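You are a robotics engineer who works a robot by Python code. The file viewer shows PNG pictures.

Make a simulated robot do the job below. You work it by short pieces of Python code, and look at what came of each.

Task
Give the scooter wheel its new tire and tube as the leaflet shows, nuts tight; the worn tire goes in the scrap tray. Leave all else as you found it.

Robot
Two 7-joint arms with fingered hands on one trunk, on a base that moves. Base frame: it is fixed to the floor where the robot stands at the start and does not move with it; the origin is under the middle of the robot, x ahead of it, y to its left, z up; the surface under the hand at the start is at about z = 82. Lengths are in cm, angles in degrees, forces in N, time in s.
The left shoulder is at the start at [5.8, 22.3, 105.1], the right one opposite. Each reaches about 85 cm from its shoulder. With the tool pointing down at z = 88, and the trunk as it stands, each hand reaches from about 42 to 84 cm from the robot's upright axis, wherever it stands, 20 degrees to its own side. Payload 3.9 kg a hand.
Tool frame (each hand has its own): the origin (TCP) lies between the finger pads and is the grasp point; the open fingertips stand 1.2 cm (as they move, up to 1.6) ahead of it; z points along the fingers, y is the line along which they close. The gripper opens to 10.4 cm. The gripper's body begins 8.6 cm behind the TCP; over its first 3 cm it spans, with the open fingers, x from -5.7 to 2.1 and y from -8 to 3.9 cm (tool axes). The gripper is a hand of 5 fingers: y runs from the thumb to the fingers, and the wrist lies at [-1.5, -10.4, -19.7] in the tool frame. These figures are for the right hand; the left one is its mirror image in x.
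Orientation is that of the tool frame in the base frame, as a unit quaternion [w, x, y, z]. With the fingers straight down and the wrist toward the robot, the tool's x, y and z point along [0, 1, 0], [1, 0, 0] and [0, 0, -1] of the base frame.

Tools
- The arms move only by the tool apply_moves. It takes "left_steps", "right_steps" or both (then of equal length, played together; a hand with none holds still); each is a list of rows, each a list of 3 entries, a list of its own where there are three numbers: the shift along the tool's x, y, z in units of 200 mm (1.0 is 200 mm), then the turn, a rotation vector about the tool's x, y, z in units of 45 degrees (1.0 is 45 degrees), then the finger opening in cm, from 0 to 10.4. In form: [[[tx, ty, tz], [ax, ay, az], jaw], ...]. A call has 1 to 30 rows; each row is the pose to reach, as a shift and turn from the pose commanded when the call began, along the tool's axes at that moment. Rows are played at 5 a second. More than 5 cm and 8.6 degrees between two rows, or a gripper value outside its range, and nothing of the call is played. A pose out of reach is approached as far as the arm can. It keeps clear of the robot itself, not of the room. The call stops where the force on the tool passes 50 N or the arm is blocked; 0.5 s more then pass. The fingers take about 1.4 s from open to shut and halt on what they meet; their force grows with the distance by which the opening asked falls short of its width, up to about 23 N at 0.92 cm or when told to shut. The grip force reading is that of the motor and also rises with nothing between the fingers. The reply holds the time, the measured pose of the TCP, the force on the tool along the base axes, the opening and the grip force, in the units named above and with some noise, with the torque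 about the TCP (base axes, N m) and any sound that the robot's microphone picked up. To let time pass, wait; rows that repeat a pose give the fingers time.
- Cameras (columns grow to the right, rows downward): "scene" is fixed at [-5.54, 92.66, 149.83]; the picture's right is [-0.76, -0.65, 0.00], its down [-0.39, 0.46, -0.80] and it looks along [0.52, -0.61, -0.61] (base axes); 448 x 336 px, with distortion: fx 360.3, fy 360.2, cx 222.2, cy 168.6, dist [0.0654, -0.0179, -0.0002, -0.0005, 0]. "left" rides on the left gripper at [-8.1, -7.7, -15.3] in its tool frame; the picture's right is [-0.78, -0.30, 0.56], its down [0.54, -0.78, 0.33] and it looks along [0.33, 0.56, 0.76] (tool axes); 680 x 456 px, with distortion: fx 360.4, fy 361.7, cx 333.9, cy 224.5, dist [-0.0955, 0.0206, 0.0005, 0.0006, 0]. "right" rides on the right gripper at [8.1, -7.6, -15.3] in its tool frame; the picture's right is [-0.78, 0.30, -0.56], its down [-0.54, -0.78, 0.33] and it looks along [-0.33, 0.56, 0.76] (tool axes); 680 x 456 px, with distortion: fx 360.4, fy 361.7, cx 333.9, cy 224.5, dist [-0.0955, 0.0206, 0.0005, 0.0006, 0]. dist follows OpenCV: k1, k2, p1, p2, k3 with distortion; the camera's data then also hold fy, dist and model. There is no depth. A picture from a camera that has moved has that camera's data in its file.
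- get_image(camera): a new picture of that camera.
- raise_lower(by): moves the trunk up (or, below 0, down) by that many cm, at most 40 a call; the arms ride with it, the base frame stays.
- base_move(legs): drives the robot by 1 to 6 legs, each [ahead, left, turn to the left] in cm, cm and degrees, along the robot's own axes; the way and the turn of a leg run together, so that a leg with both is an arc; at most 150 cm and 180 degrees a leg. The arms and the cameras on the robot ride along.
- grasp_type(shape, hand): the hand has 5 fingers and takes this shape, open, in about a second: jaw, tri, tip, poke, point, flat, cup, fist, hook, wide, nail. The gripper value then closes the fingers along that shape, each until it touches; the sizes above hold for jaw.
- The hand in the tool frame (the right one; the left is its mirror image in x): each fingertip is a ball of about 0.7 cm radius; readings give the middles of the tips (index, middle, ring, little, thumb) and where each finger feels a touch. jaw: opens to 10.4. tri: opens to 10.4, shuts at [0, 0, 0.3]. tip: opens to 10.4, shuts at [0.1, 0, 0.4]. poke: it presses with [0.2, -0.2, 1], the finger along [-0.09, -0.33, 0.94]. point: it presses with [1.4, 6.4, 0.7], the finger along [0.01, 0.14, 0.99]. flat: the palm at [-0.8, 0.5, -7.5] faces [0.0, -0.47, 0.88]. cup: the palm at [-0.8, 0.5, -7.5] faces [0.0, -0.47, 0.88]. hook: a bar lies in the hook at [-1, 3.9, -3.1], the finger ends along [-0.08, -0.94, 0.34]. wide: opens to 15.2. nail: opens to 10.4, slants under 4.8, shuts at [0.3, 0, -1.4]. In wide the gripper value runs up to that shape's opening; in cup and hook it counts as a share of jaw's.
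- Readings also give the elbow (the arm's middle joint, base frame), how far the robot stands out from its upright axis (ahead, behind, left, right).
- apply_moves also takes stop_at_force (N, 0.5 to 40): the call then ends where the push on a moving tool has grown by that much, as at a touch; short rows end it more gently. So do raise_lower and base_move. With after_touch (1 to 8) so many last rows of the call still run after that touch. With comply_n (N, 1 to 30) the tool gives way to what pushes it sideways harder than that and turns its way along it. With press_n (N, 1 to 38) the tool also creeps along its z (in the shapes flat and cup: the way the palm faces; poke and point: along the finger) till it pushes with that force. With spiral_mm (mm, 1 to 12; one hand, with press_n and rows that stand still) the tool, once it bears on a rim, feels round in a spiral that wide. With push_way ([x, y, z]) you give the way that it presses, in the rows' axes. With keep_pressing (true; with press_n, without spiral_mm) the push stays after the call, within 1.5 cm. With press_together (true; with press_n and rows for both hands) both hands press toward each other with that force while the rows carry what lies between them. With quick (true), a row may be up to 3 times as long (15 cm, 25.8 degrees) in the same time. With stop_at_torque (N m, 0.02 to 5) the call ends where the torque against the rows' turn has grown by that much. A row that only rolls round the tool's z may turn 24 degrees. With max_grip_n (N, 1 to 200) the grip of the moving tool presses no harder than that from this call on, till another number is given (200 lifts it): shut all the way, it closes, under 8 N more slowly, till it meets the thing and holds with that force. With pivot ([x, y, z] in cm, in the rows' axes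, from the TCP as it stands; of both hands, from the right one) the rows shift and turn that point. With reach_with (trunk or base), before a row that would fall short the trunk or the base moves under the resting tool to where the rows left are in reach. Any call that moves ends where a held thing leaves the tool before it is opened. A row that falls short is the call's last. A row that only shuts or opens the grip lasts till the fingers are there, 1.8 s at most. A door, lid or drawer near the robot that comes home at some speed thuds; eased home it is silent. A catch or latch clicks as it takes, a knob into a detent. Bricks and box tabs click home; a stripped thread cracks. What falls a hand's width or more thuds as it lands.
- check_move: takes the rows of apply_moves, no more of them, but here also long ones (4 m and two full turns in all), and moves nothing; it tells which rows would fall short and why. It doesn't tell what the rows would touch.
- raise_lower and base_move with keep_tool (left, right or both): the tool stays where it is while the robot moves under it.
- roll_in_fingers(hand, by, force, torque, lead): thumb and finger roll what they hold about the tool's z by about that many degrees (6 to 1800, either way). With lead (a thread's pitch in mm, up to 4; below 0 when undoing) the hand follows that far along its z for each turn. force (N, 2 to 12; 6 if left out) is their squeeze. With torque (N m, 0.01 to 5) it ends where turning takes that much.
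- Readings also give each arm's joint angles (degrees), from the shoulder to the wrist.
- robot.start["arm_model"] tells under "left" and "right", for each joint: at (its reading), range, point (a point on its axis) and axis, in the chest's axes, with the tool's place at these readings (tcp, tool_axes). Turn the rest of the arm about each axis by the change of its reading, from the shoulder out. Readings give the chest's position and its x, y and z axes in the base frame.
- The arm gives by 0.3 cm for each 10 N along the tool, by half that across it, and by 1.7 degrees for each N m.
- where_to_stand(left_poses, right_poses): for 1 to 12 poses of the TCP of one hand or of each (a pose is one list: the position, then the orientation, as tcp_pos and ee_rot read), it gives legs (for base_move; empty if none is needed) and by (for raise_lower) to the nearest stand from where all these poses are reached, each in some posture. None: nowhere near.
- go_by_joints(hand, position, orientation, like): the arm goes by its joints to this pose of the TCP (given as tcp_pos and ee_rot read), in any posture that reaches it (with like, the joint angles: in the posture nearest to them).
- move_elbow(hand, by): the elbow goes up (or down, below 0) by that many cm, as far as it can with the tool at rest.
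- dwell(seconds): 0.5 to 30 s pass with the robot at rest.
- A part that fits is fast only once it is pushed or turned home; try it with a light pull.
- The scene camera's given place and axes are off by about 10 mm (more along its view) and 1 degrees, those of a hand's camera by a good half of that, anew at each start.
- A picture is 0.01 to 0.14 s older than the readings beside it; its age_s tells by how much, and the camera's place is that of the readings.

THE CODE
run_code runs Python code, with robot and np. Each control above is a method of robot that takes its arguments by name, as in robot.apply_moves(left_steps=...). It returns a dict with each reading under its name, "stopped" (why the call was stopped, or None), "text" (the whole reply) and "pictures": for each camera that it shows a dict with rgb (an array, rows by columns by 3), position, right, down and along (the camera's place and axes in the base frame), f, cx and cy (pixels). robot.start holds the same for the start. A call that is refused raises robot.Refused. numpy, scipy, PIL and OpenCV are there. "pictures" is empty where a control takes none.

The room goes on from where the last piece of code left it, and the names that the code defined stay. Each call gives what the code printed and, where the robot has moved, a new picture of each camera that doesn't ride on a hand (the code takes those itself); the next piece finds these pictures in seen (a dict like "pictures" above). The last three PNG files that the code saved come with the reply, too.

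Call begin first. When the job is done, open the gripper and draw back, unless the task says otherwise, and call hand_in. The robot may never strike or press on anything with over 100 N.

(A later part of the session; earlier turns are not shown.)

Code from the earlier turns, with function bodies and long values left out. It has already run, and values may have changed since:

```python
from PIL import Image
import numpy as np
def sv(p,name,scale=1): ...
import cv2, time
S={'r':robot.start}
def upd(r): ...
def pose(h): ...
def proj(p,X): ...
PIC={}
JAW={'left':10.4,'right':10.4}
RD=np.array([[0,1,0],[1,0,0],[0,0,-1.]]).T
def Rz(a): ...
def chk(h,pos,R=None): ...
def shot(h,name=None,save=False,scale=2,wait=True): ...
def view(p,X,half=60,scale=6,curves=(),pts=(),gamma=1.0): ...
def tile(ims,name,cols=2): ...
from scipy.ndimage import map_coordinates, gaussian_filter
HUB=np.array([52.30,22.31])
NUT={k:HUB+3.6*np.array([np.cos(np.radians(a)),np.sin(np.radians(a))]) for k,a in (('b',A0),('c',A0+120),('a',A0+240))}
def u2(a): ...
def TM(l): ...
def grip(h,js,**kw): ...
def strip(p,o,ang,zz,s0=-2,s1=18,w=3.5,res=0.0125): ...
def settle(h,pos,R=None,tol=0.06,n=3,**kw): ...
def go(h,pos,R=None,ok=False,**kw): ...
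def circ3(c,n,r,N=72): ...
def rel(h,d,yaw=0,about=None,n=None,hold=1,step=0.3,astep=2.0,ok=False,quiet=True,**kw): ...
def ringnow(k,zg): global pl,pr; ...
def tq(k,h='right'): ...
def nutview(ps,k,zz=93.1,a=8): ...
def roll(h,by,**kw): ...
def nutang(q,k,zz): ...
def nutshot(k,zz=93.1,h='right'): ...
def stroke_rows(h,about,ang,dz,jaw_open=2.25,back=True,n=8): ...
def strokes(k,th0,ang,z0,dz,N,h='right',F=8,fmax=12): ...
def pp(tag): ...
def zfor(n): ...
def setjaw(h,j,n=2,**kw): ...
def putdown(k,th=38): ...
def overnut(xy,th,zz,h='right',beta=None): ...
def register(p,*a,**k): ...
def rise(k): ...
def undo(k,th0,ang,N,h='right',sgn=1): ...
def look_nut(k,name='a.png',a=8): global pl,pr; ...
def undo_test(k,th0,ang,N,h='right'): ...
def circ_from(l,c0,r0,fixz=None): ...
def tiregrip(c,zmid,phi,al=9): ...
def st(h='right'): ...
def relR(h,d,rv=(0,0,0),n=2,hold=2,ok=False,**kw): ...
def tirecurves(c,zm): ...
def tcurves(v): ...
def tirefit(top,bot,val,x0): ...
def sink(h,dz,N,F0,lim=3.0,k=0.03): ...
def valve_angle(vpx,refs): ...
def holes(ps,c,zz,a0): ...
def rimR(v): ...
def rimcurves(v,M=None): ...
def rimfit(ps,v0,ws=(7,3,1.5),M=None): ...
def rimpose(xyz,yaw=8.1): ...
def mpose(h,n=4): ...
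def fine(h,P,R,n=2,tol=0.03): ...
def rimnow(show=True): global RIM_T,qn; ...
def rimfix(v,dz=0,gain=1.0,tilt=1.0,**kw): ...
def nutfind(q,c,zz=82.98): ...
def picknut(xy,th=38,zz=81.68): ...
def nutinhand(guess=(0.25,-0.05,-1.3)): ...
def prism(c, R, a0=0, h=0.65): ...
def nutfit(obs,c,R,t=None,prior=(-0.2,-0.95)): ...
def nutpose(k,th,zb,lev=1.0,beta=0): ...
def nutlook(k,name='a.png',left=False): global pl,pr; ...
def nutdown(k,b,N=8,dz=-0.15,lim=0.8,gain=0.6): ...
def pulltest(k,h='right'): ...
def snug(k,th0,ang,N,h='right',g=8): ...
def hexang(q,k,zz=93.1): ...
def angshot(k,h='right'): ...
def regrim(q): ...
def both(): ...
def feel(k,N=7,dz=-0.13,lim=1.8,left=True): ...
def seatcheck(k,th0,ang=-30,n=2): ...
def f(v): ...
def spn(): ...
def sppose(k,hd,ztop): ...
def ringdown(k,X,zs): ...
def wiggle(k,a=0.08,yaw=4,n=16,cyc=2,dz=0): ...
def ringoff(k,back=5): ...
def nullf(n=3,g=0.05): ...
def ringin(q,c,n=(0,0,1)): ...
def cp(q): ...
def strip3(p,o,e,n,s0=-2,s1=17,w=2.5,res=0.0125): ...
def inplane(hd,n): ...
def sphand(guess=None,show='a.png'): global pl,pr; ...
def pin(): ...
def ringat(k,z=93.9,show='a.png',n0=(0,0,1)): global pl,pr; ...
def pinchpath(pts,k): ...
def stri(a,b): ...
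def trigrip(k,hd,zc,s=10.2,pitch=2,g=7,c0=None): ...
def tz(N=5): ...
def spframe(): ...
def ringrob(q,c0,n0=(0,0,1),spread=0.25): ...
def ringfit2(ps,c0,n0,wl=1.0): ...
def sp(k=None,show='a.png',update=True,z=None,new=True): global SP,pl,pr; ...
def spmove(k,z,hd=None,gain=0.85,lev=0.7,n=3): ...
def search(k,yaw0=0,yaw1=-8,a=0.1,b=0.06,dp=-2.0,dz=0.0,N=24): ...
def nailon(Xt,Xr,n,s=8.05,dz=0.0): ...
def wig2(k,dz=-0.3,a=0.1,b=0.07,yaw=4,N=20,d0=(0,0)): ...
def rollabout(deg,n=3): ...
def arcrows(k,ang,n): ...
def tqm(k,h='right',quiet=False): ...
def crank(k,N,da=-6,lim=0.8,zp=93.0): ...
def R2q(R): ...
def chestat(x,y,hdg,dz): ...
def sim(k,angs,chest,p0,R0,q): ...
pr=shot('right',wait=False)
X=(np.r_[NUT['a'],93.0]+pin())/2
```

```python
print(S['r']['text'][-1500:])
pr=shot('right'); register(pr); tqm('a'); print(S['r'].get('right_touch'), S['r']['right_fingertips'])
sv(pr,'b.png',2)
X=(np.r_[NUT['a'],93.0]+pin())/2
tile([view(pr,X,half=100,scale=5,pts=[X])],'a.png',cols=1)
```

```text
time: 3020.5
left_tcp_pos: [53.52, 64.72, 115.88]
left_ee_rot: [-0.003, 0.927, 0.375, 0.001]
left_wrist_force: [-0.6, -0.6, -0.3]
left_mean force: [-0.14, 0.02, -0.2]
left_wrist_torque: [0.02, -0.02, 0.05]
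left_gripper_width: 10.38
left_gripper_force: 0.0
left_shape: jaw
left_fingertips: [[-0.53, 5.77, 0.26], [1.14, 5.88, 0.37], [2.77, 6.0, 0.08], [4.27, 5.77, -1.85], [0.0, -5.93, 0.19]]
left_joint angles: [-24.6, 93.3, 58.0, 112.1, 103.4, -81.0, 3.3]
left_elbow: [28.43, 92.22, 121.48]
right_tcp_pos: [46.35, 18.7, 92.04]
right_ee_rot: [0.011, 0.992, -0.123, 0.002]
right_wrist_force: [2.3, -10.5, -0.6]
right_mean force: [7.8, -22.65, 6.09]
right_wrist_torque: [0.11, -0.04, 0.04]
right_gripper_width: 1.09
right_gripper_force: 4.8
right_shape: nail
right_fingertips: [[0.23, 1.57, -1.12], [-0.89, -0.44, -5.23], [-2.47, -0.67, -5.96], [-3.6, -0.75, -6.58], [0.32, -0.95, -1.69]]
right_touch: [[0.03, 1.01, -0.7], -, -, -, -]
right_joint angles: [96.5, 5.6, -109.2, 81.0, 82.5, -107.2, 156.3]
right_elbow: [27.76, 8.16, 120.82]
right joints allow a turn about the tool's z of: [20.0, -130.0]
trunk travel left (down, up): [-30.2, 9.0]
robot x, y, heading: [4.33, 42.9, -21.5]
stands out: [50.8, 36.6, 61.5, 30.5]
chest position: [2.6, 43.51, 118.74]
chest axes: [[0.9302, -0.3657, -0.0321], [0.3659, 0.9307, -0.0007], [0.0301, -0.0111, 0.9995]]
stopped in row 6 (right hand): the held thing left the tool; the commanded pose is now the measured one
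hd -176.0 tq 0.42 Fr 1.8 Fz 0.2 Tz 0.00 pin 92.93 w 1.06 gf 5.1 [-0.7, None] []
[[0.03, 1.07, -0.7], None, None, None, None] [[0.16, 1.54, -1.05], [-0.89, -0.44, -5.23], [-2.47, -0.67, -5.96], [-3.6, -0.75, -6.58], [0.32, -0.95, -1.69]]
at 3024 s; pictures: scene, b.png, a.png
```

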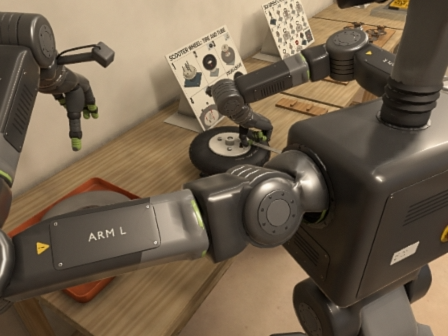

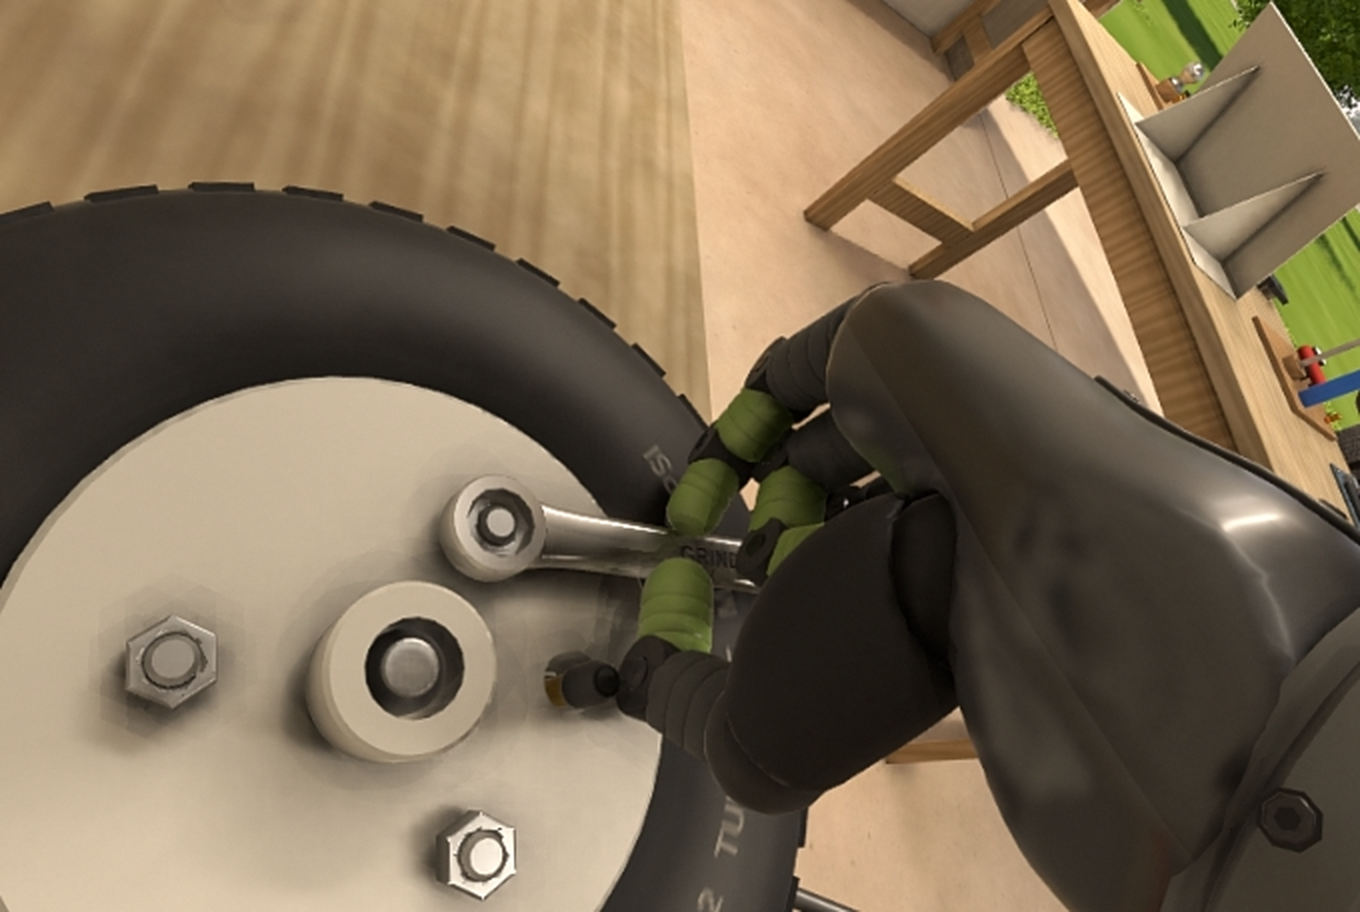

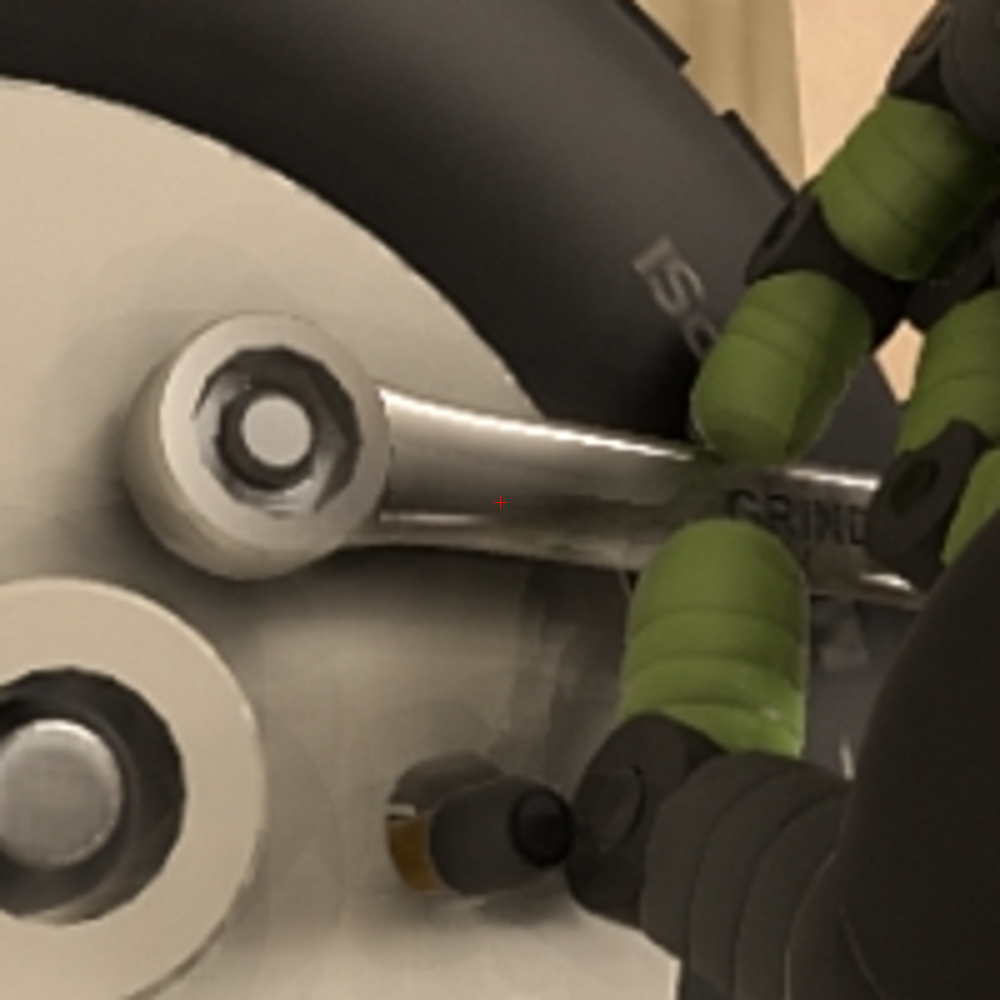

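```python
print(pr['reg'])
a=strip(pr,NUT['a'],-168,93.1,s0=-2,s1=8,w=2.5,res=0.01)
Image.fromarray(a).save('a.png')
tile([view(pr,np.r_[HUB,93],half=130,scale=4,curves=[circ3(np.r_[HUB,94.26],np.array([0,0,1.]),1.55),circ3(np.r_[NUT['b'],93.1],np.array([0,0,1.]),0.65),circ3(np.r_[NUT['c'],93.1],np.array([0,0,1.]),0.65),circ3(np.r_[NUT['a'],93.45],np.array([0,0,1.]),1.02),circ3(np.r_[48.46,21.76,94.03],np.array([0,0,1.]),0.4)])],'b.png',cols=1)
print(list(PIC.keys()))
```

```text
[-0.003 -0.013  0.   ]
['L0', 'R0', 'S0', 'R1', 'R2', 'R3', 'tmp', 'tri', 'nail', 'tip', 'jaw', 'g0', 'g1', 'g2', 'pa', 'pb', 'a', 'pl', 'pr', 's1', 's2', 'b', 'rim0']
at 3024 s; pictures: a.png, b.png
```

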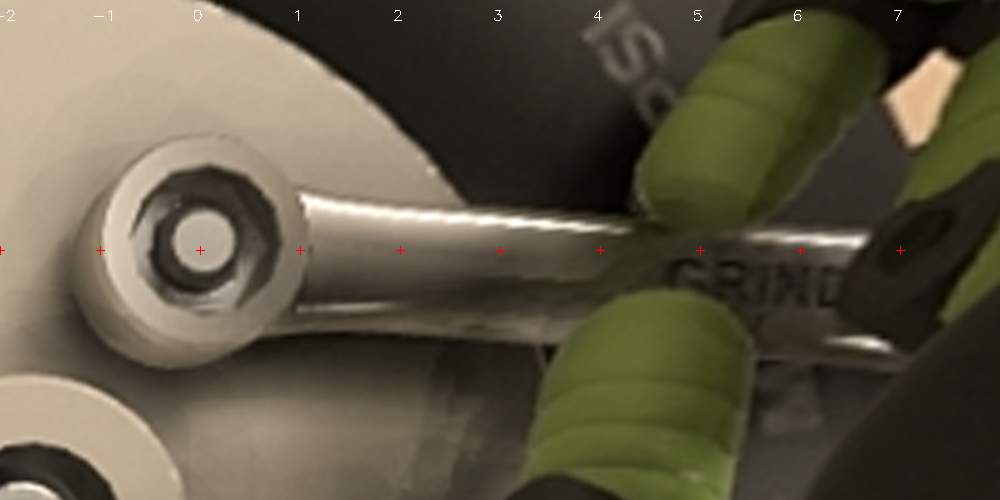

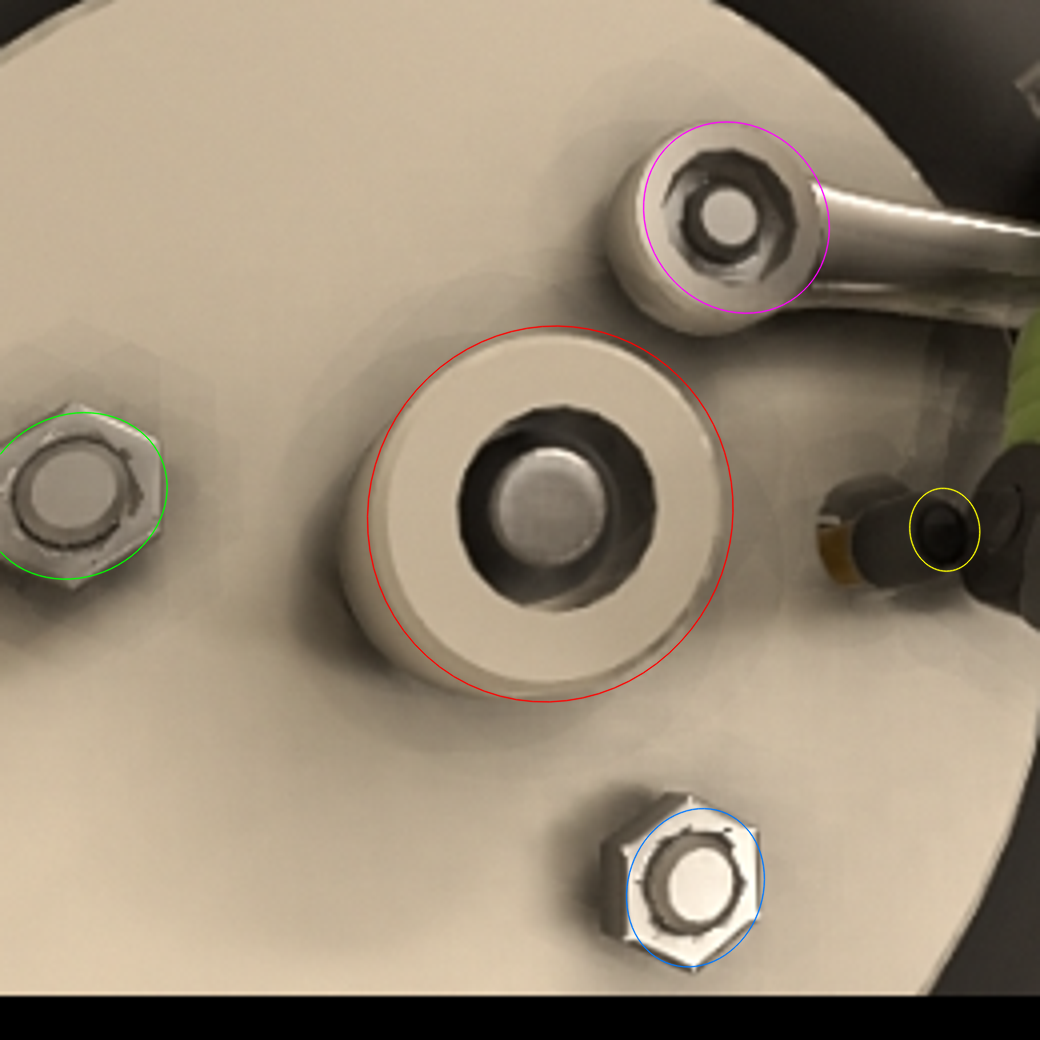

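```python
def hpose(k,hd,s,ty,z,dyaw=0):
    R=Rz(hd+90+dyaw)@RD; P=np.r_[NUT[k]+s*u2(hd),0]-R@np.array([0.1,ty,0]); P[2]=z; return P,R
hd=-171.5
P,R=hpose('a',hd,4.9,0.5,92.0); print(P,pose('right')[0])
JAW['right']=1.6
r=go('right',P,R,jaw=1.6,step=0.15,astep=3,quiet=True,hold=4); tqm('a'); print(S['r'].get('right_touch'),S['r']['right_fingertips'])
pr=shot('right',wait=False); register(pr)
Image.fromarray(strip(pr,NUT['a'],hd,93.1,s0=-2,s1=8,w=2.5,res=0.01)).save('a.png')
```

```text
[45.938 18.725 92.   ] [46.35 18.65 92.01]
hd -178.1 tq 0.41 Fr -0.4 Fz -1.4 Tz -0.07 pin 92.94 w 1.64 gf 0.1 [-0.85, None] []
[[0.18, 1.1, -0.85], None, None, None, None] [[0.31, 1.58, -1.34], [-0.83, -0.39, -4.68], [-2.53, -0.65, -5.47], [-3.64, -0.87, -6.25], [0.19, -1.58, -1.48]]
at 3030 s; pictures: scene, a.png
```

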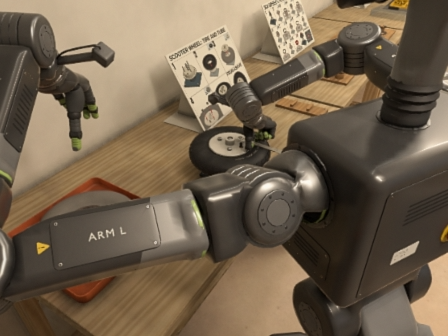

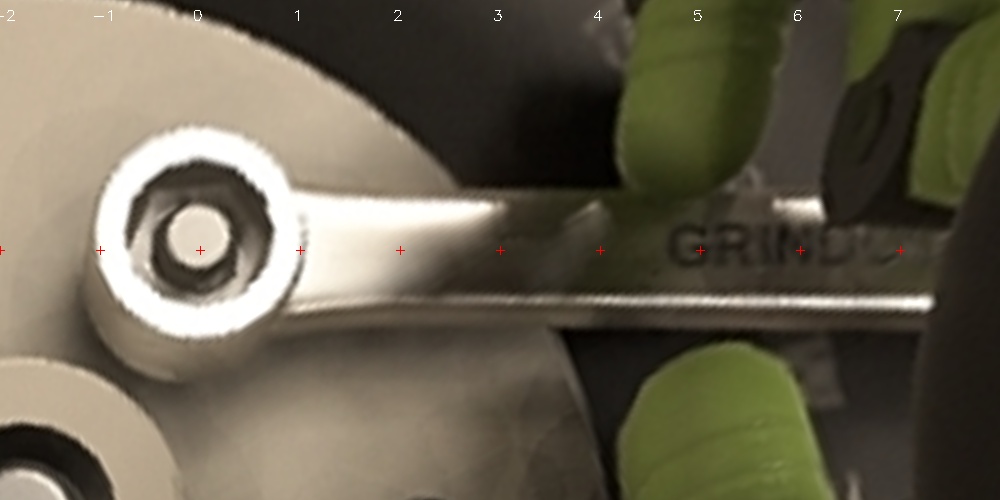

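```python
def slide(k,hd,s1,z1,Ft=3.0,ds=0.7):
    p0,R0=pose('right'); s0=(pin()[:2]-NUT[k])@u2(hd); n=max(1,int(np.ceil(abs(s1-s0)/ds)))
    for i in range(n):
        F=np.array(S['r']['right_mean force']); ft=F[:2]@u2(hd+90); sc=(pin()[:2]-NUT[k])@u2(hd)
        lat=np.clip((ft-Ft)*0.03,-0.05,0.15)
        rel('right',np.r_[u2(hd)*(s1-sc)/(n-i)+lat*u2(hd+90),(z1-pose('right')[0][2])/(n-i)],step=0.25,hold=3)
        print('s %.2f'%((pin()[:2]-NUT[k])@u2(hd)),end=' '); tqm(k)
rel('right',np.r_[0.12*u2(hd+90),0],n=1,hold=4); tqm('a')
slide('a',hd,8.0,92.0)
pr=shot('right',wait=False); register(pr)
Image.fromarray(strip(pr,NUT['a'],hd,93.1,s0=-2,s1=12,w=2.5,res=0.01)).save('a.png')
```

```text
hd -176.6 tq 0.45 Fr 0.2 Fz -2.8 Tz -0.02 pin 92.87 w 1.63 gf 0.1 [-0.9, None] []
s 5.39 hd -174.8 tq 0.47 Fr -5.1 Fz -4.4 Tz 0.06 pin 92.79 w 1.55 gf 0.1 [-0.98, None] []
s 5.97 hd -174.1 tq 0.36 Fr -4.1 Fz -3.8 Tz 0.00 pin 92.91 w 1.56 gf 0.0 [-1.11, None] []
s 6.77 hd -174.0 tq 0.29 Fr -2.6 Fz -3.0 Tz 0.03 pin 92.96 w 1.62 gf 0.0 [-0.98, None] []
s 7.53 hd -174.1 tq 0.26 Fr -1.1 Fz 0.1 Tz 0.00 pin 93.05 w 1.56 gf 0.1 [-0.77, None] []
s 7.92 hd -174.0 tq 0.21 Fr -1.2 Fz 0.4 Tz 0.00 pin 92.98 w 1.56 gf 0.0 [-0.8, None] []
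at 3038 s; pictures: scene, a.png
```

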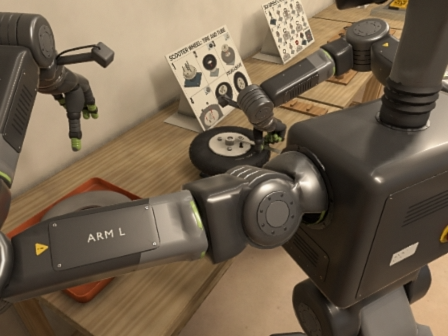

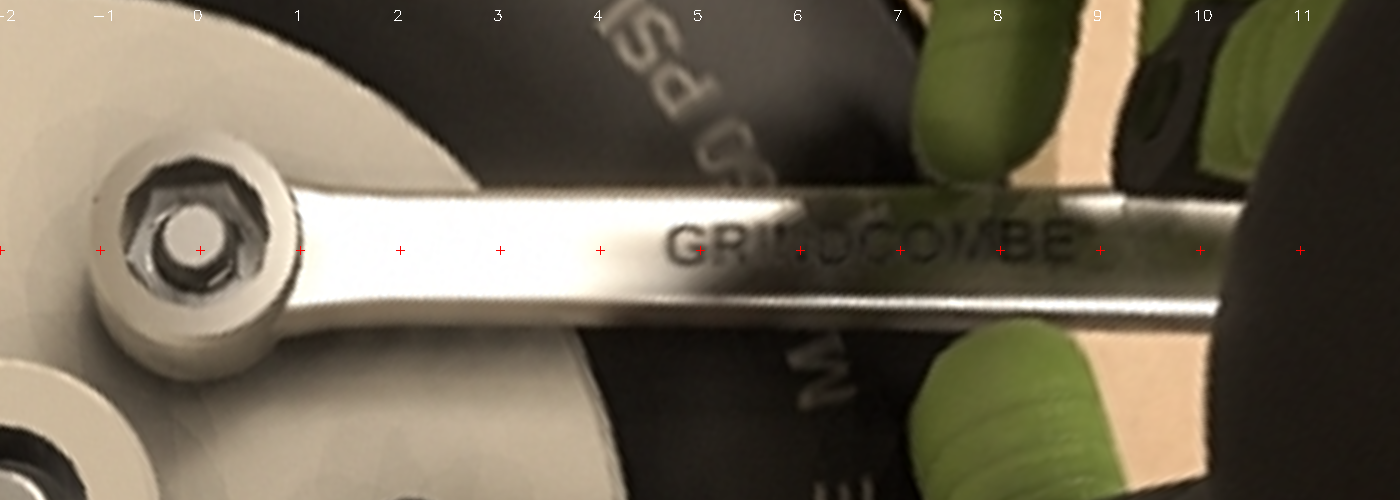

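```python
slide('a',hd,10.5,91.55)
def edge(k,hd,z=93.1,s0=2.0,s1=9.0,q=None):
    q=q or pr
    s,t=np.meshgrid(np.arange(s0,s1,0.1),np.arange(-1.6,1.6,0.01),indexing='ij'); e=u2(hd); n=u2(hd+90)
    U=proj(q,np.c_[NUT[k][0]+s.ravel()*e[0]+t.ravel()*n[0],NUT[k][1]+s.ravel()*e[1]+t.ravel()*n[1],np.full(s.size,z)]).astype(np.float32).reshape(*s.shape,2)
    im=cv2.remap(q['rgb'],U[...,0],U[...,1],cv2.INTER_CUBIC).astype(float).mean(2)
    g=np.abs(np.gradient(gaussian_filter(im,(0,2)),axis=1)); best=[]
    for sl in np.arange(-8,8,0.1):
        off=np.tan(np.radians(sl))*s[:,0]*100
        rows=np.array([np.interp(np.arange(320)+o_,np.arange(320),gi) for o_,gi in zip(off,np.minimum(g,6))])
        m=rows.mean(0); best.append(((m**3).sum(),sl,m))
    b=max(best,key=lambda x:x[0]); return hd+b[1]
pr=shot('right',wait=False); register(pr); print(edge('a',hd))
Image.fromarray(strip(pr,NUT['a'],hd,93.1,s0=-2,s1=13,w=2.5,res=0.01)).save('a.png')
```

```text
s 8.38 hd -173.3 tq 0.27 Fr -1.8 Fz 0.8 Tz 0.01 pin 92.87 w 1.56 gf 0.2 [-0.85, None] []
s 9.16 hd -173.2 tq 0.33 Fr -1.3 Fz 1.0 Tz 0.03 pin 92.74 w 1.62 gf 0.1 [-1.12, None] []
s 9.97 hd -173.2 tq 0.31 Fr -1.9 Fz 1.4 Tz 0.02 pin 92.65 w 1.57 gf 0.1 [-1.05, None] []
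s 10.56 hd -173.2 tq 0.31 Fr -1.2 Fz 1.1 Tz 0.04 pin 92.34 w 1.56 gf 0.1 [-1.35, None] []
-172.00000000000003
at 3043 s; pictures: scene, a.png
```

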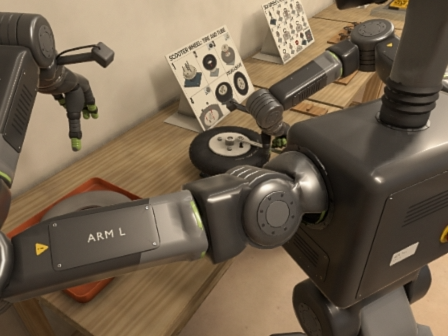

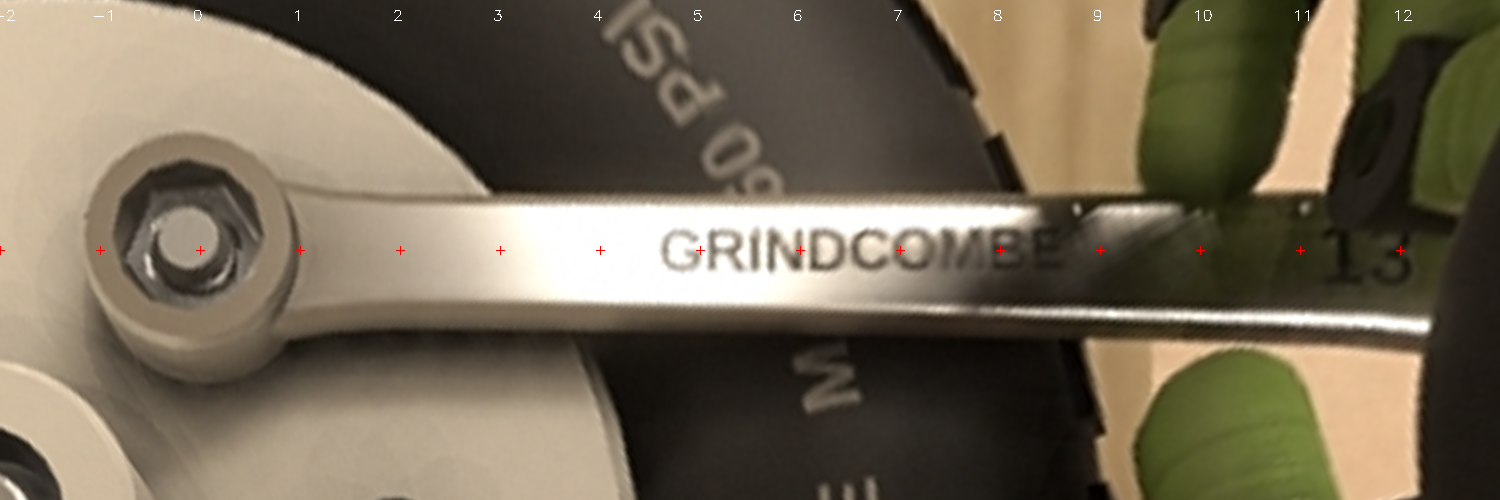

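```python
def pushto(k,hd,T,N=14,g=0.35,look=True):
    global pr
    for i in range(N):
        t,Fr,e=tqm(k,quiet=True)
        if abs(t-T)<0.07: break
        d=np.clip((T-t)*g,-0.2,0.12)
        r=rel('right',np.r_[-d*u2(hd+90)+e*np.clip(Fr*0.02,-.05,.05),0],n=1,hold=3)
        snd=[l for l in r['text'].split('\n') if 'sound' in l or 'hear' in l or 'crack' in l]
        if snd: print(snd); break
    tqm(k)
    if look:
        pr=shot('right',wait=False); register(pr); a=edge(k,hd); print('   handle %.1f'%a,'tip',S['r']['right_fingertips'][0]); return a
for T in (0.6,0.9,1.2,0.35): pushto('a',hd,T)
Image.fromarray(strip(pr,NUT['a'],hd,93.1,s0=-2,s1=13,w=2.5,res=0.01)).save('a.png')
```

```text
hd -173.9 tq 0.57 Fr -1.0 Fz 0.8 Tz 0.00 pin 92.38 w 1.65 gf 0.2 [-1.32, None] []
   handle -172.2 tip [0.27, 1.57, -1.41]
hd -174.7 tq 0.91 Fr -0.2 Fz 1.1 Tz -0.02 pin 92.42 w 1.66 gf 0.1 [-1.43, None] []
   handle -172.4 tip [0.28, 1.61, -1.38]
hd -174.9 tq 1.23 Fr -0.7 Fz 2.3 Tz -0.01 pin 92.28 w 1.65 gf 0.1 [-1.43, None] []
   handle -172.6 tip [0.26, 1.53, -1.33]
hd -172.8 tq 0.42 Fr 0.0 Fz 1.1 Tz 0.02 pin 92.34 w 1.52 gf 0.0 [-1.36, None] []
   handle -172.2 tip [0.3, 1.41, -1.42]
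at 3057 s; pictures: scene, a.png
```

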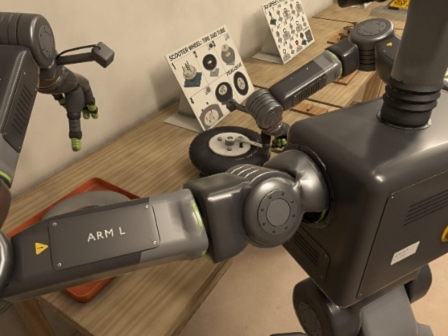

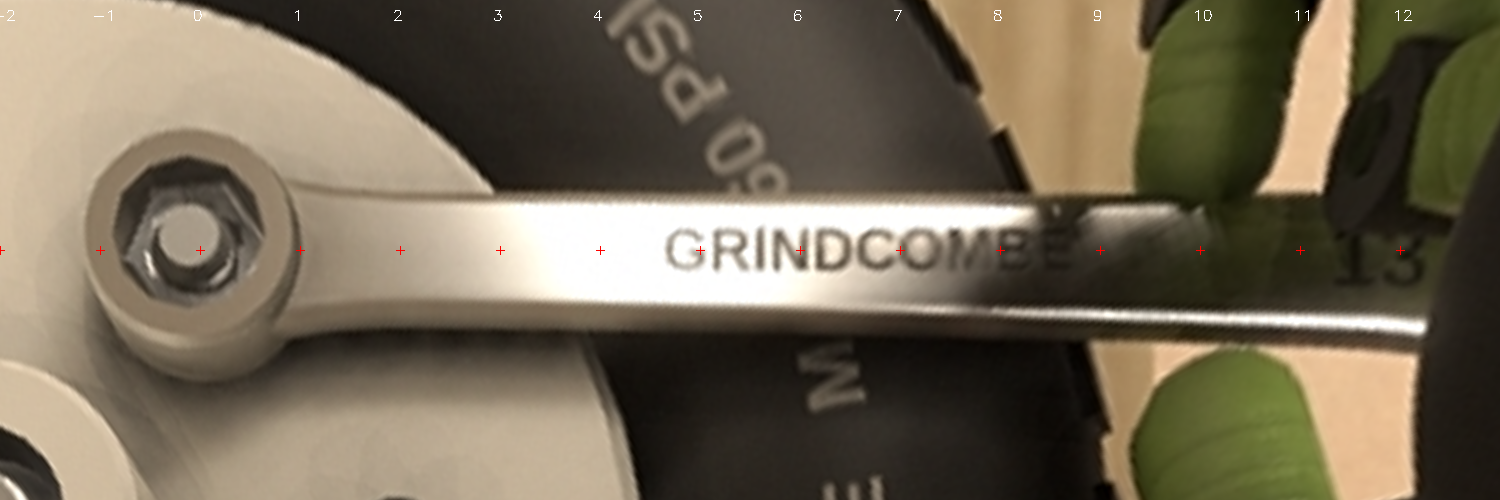

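```python
hd=-172.0
slide('a',hd,8.05,91.92,Ft=2.0,ds=0.9)
P,R=hpose('a',-171.0,8.05,-0.1,91.92)
r=go('right',P,R,step=0.15,astep=3,quiet=True,hold=2); settle('right',P,R,tol=0.07,n=2)
r=grip('right',[0,0,0,0],max_grip_n=5); r=upd(robot.dwell(seconds=0.5)); tqm('a'); print(S['r'].get('right_touch'))
c=sp('a',z=93.45)
Image.fromarray(strip(pr,NUT['a'],hd,93.1,s0=-2,s1=13,w=2.5,res=0.01)).save('b.png')
```

```text
s 9.66 hd -173.1 tq 0.25 Fr 1.0 Fz 0.1 Tz -0.03 pin 92.38 w 1.57 gf 0.1 [-1.36, None] []
s 8.88 hd -173.3 tq 0.21 Fr 0.9 Fz 0.2 Tz 0.01 pin 92.75 w 1.56 gf 0.1 [-1.02, None] []
s 7.98 hd -172.7 tq 0.17 Fr 0.8 Fz 0.7 Tz 0.00 pin 92.84 w 1.56 gf 0.0 [-0.82, None] []
right t 3066.6 pos [43.12, 17.59, 91.89] q [0.0, 0.997, 0.079, -0.001] F [-0.1, 0.5, 0.2] T [-0.01, 0.02, 0.0] w 0.69 gf 4.7 stop None
   >> left_mean force: [0.07, 0.11, -0.14]
   >> right_mean force: [-0.19, -0.01, 0.35]
   >> right joints allow a turn about the tool's z of: [40.0, -110.0]
   tips [[0.29, 1.32, -1.39], [-0.76, -0.41, -4.84], [-2.54, -0.74, -5.62], [-3.64, -0.87, -6.25], [0.21, -0.62, -1.49]]
hd -170.2 tq 0.05 Fr 0.7 Fz 2.1 Tz -0.02 pin 93.06 w 0.0 gf 4.8 None []
None
off [ 0.04 -0.03] z 93.08 hd -171.3 pitch 1.7 roll 5.3 | tool [ 8.02 -0.04 -1.08] [-0.03  0.09] sc 7.9 pin 92.92 w 0.0 F [-0.7, 0.32, 1.62] None
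at 3068 s; pictures: scene, a.png, b.png
```

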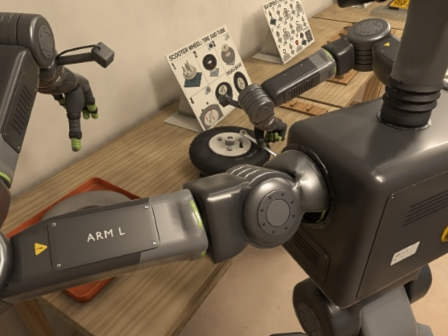

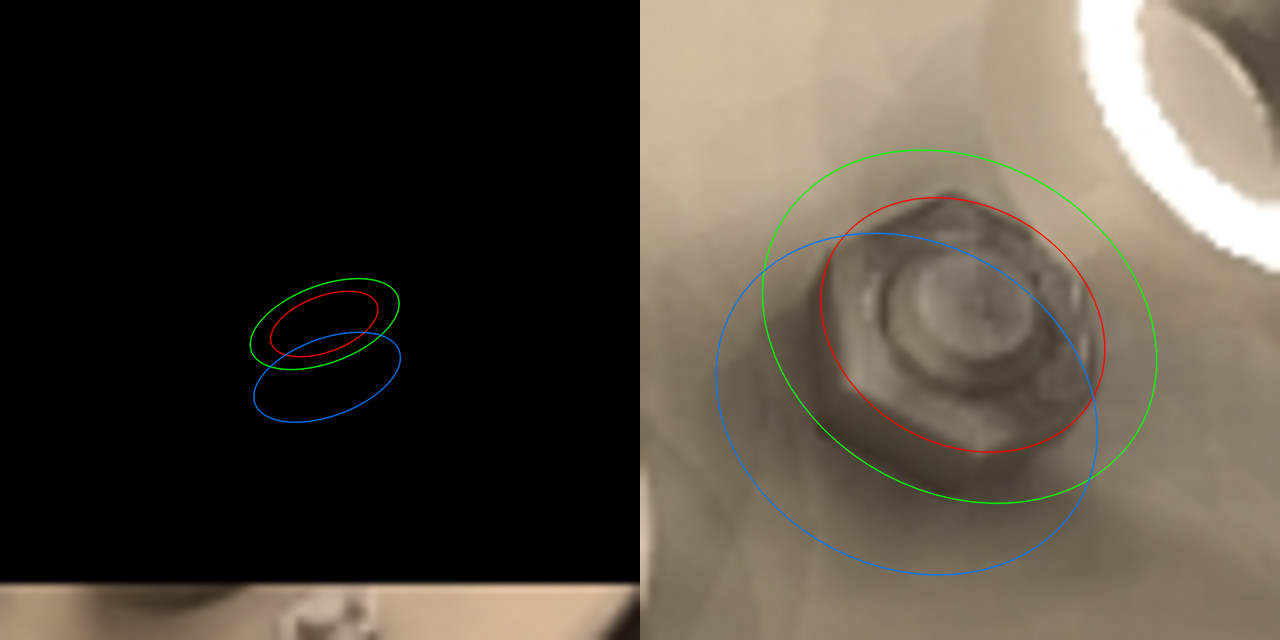

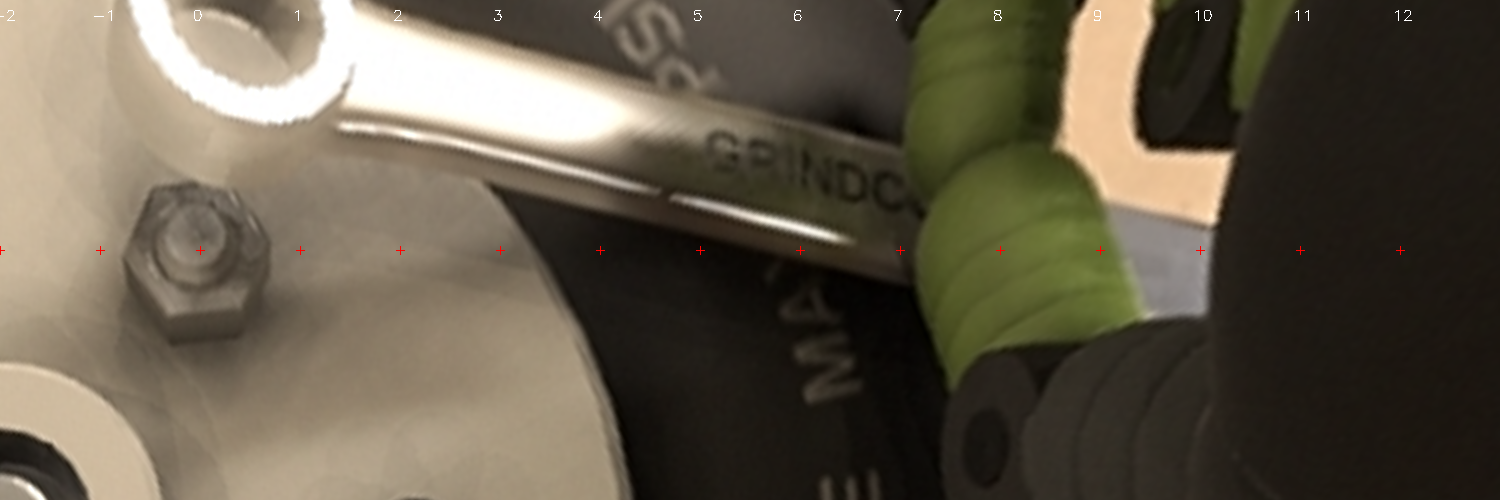

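```python
pr2=shot('right'); register(pr2); st(); print(S['r'].get('right_touch'),S['r']['right_fingertips'])
sv(pr2,'a.png',2)
sc=robot.get_image(camera='scene')['pictures']['scene']
Image.fromarray(sc['rgb']).crop((180,90,320,200)).resize((1120,880),Image.BICUBIC).save('b.png')
```

```text
[43.09 17.54 92.  ] F [-0.39, -0.3, 1.57] Ttool [ 0.01  0.   -0.01] w 0.0 gf 4.8 tipz [-1.38, -5.59, -6.27, -6.72, -1.51]
None [[0.38, 0.67, -1.38], [-0.82, -0.23, -5.59], [-2.48, -0.75, -6.27], [-3.69, -0.73, -6.72], [0.3, -0.46, -1.51]]
at 3068 s; pictures: scene, a.png, b.png
```

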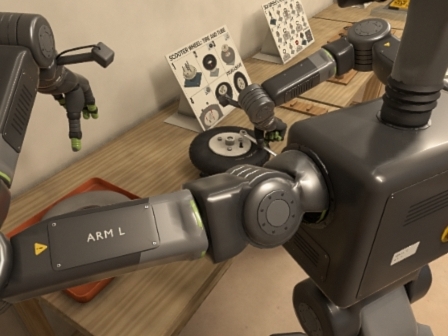

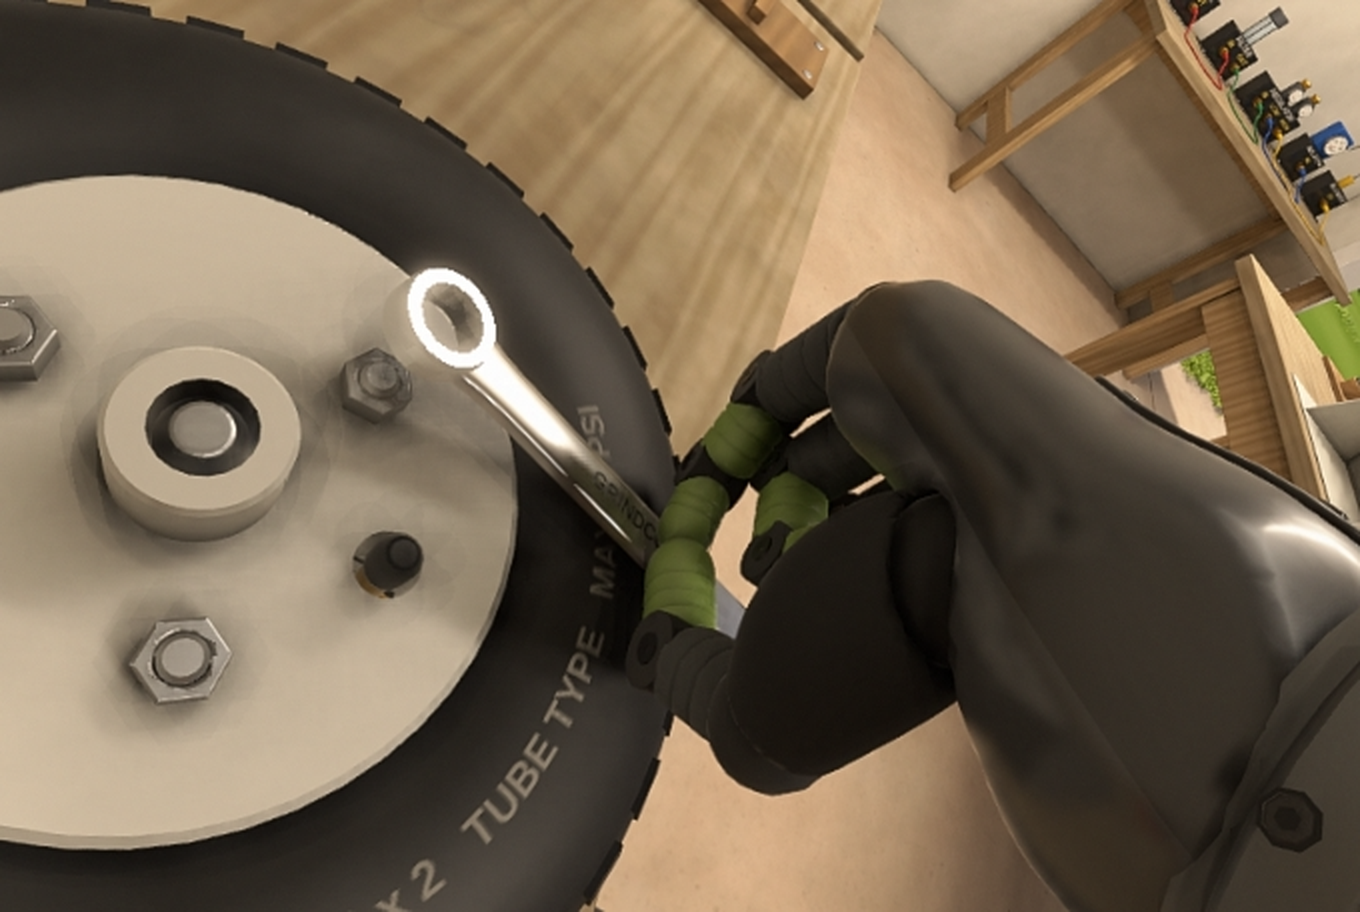

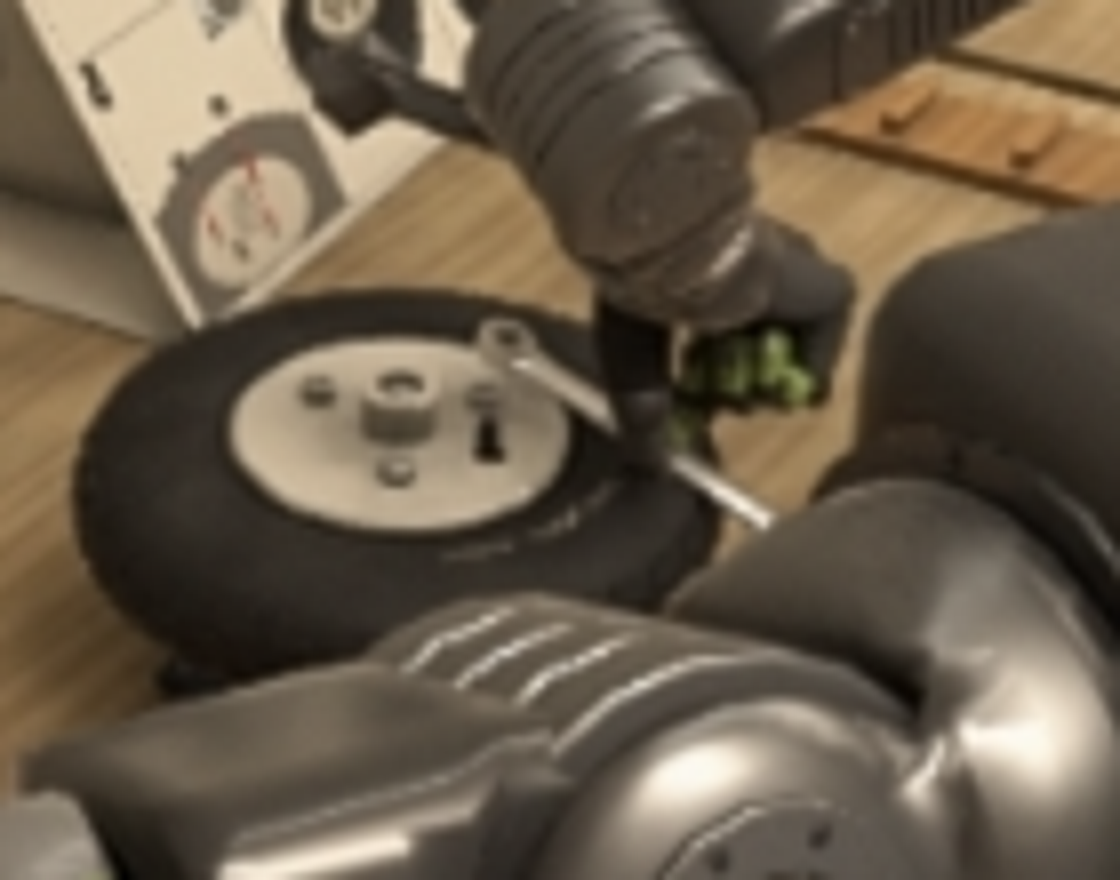

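```python
PL=np.array([56,42,106.]); RL=Rz(-60)@RD
print(chk('left',PL,RL))
```

```text
every row is in reach
left fingertips at the last pose, as now bent (base frame): [[58.4, 36.7, 105.7], [59.9, 37.4, 105.6], [61.4, 38.2, 106.0], [62.6, 39.2, 107.9], [53.1, 47.1, 105.8]]
{'stopped': None, 'text': 'every row is in reach\nleft fingertips at the last pose, as now bent (base frame): [[58.4, 36.7, 105.7], [59.9, 37.4, 105.6], [61.4, 38.2, 106.0], [62.6, 39.2, 107.9], [53.1, 47.1, 105.8]]', 'every row is in reach': '', 'left fingertips at the last pose, as now bent (base frame)': [[58.4, 36.7, 105.7], [59.9, 37.4, 105.6], [61.4, 38.2, 106.0], [62.6, 39.2, 107.9], [53.1, 47.1, 105.8]], 'pictures': {}}
at 3068 s; pictures: scene
```

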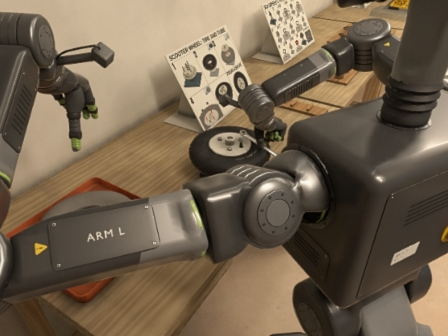

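```python
r=go('left',PL,RL,step=1.2,astep=4,quiet=True,hold=2)
pl,pr=both(); st()
sv(pl,'a.png',2)
c0=np.r_[NUT['a']+[0,-0.3],95.6]; n0=np.r_[np.tan(np.radians(20))*u2(-172)+np.tan(np.radians(12))*u2(-82),1]
c,n,sc_=ringfit2([pl,pr],c0,n0); print(c,n,sc_)
tile([view(q,c,half=50,scale=7,curves=[circ3(c,n,0.735),circ3(c,n,1.02),circ3(c-0.9*n,n,1.02)]) for q in (pl,pr)],'b.png')
```

```text
[43.14 17.53 91.98] F [-0.8, -0.39, 1.9] Ttool [ 0.02  0.03 -0.01] w 0.0 gf 4.5 tipz [-1.38, -5.76, -6.44, -6.85, -1.51]
[50.562 18.196 95.286] [-0.316 -0.183  0.931] 24.77405539514328
at 3074 s; pictures: scene, a.png, b.png
```

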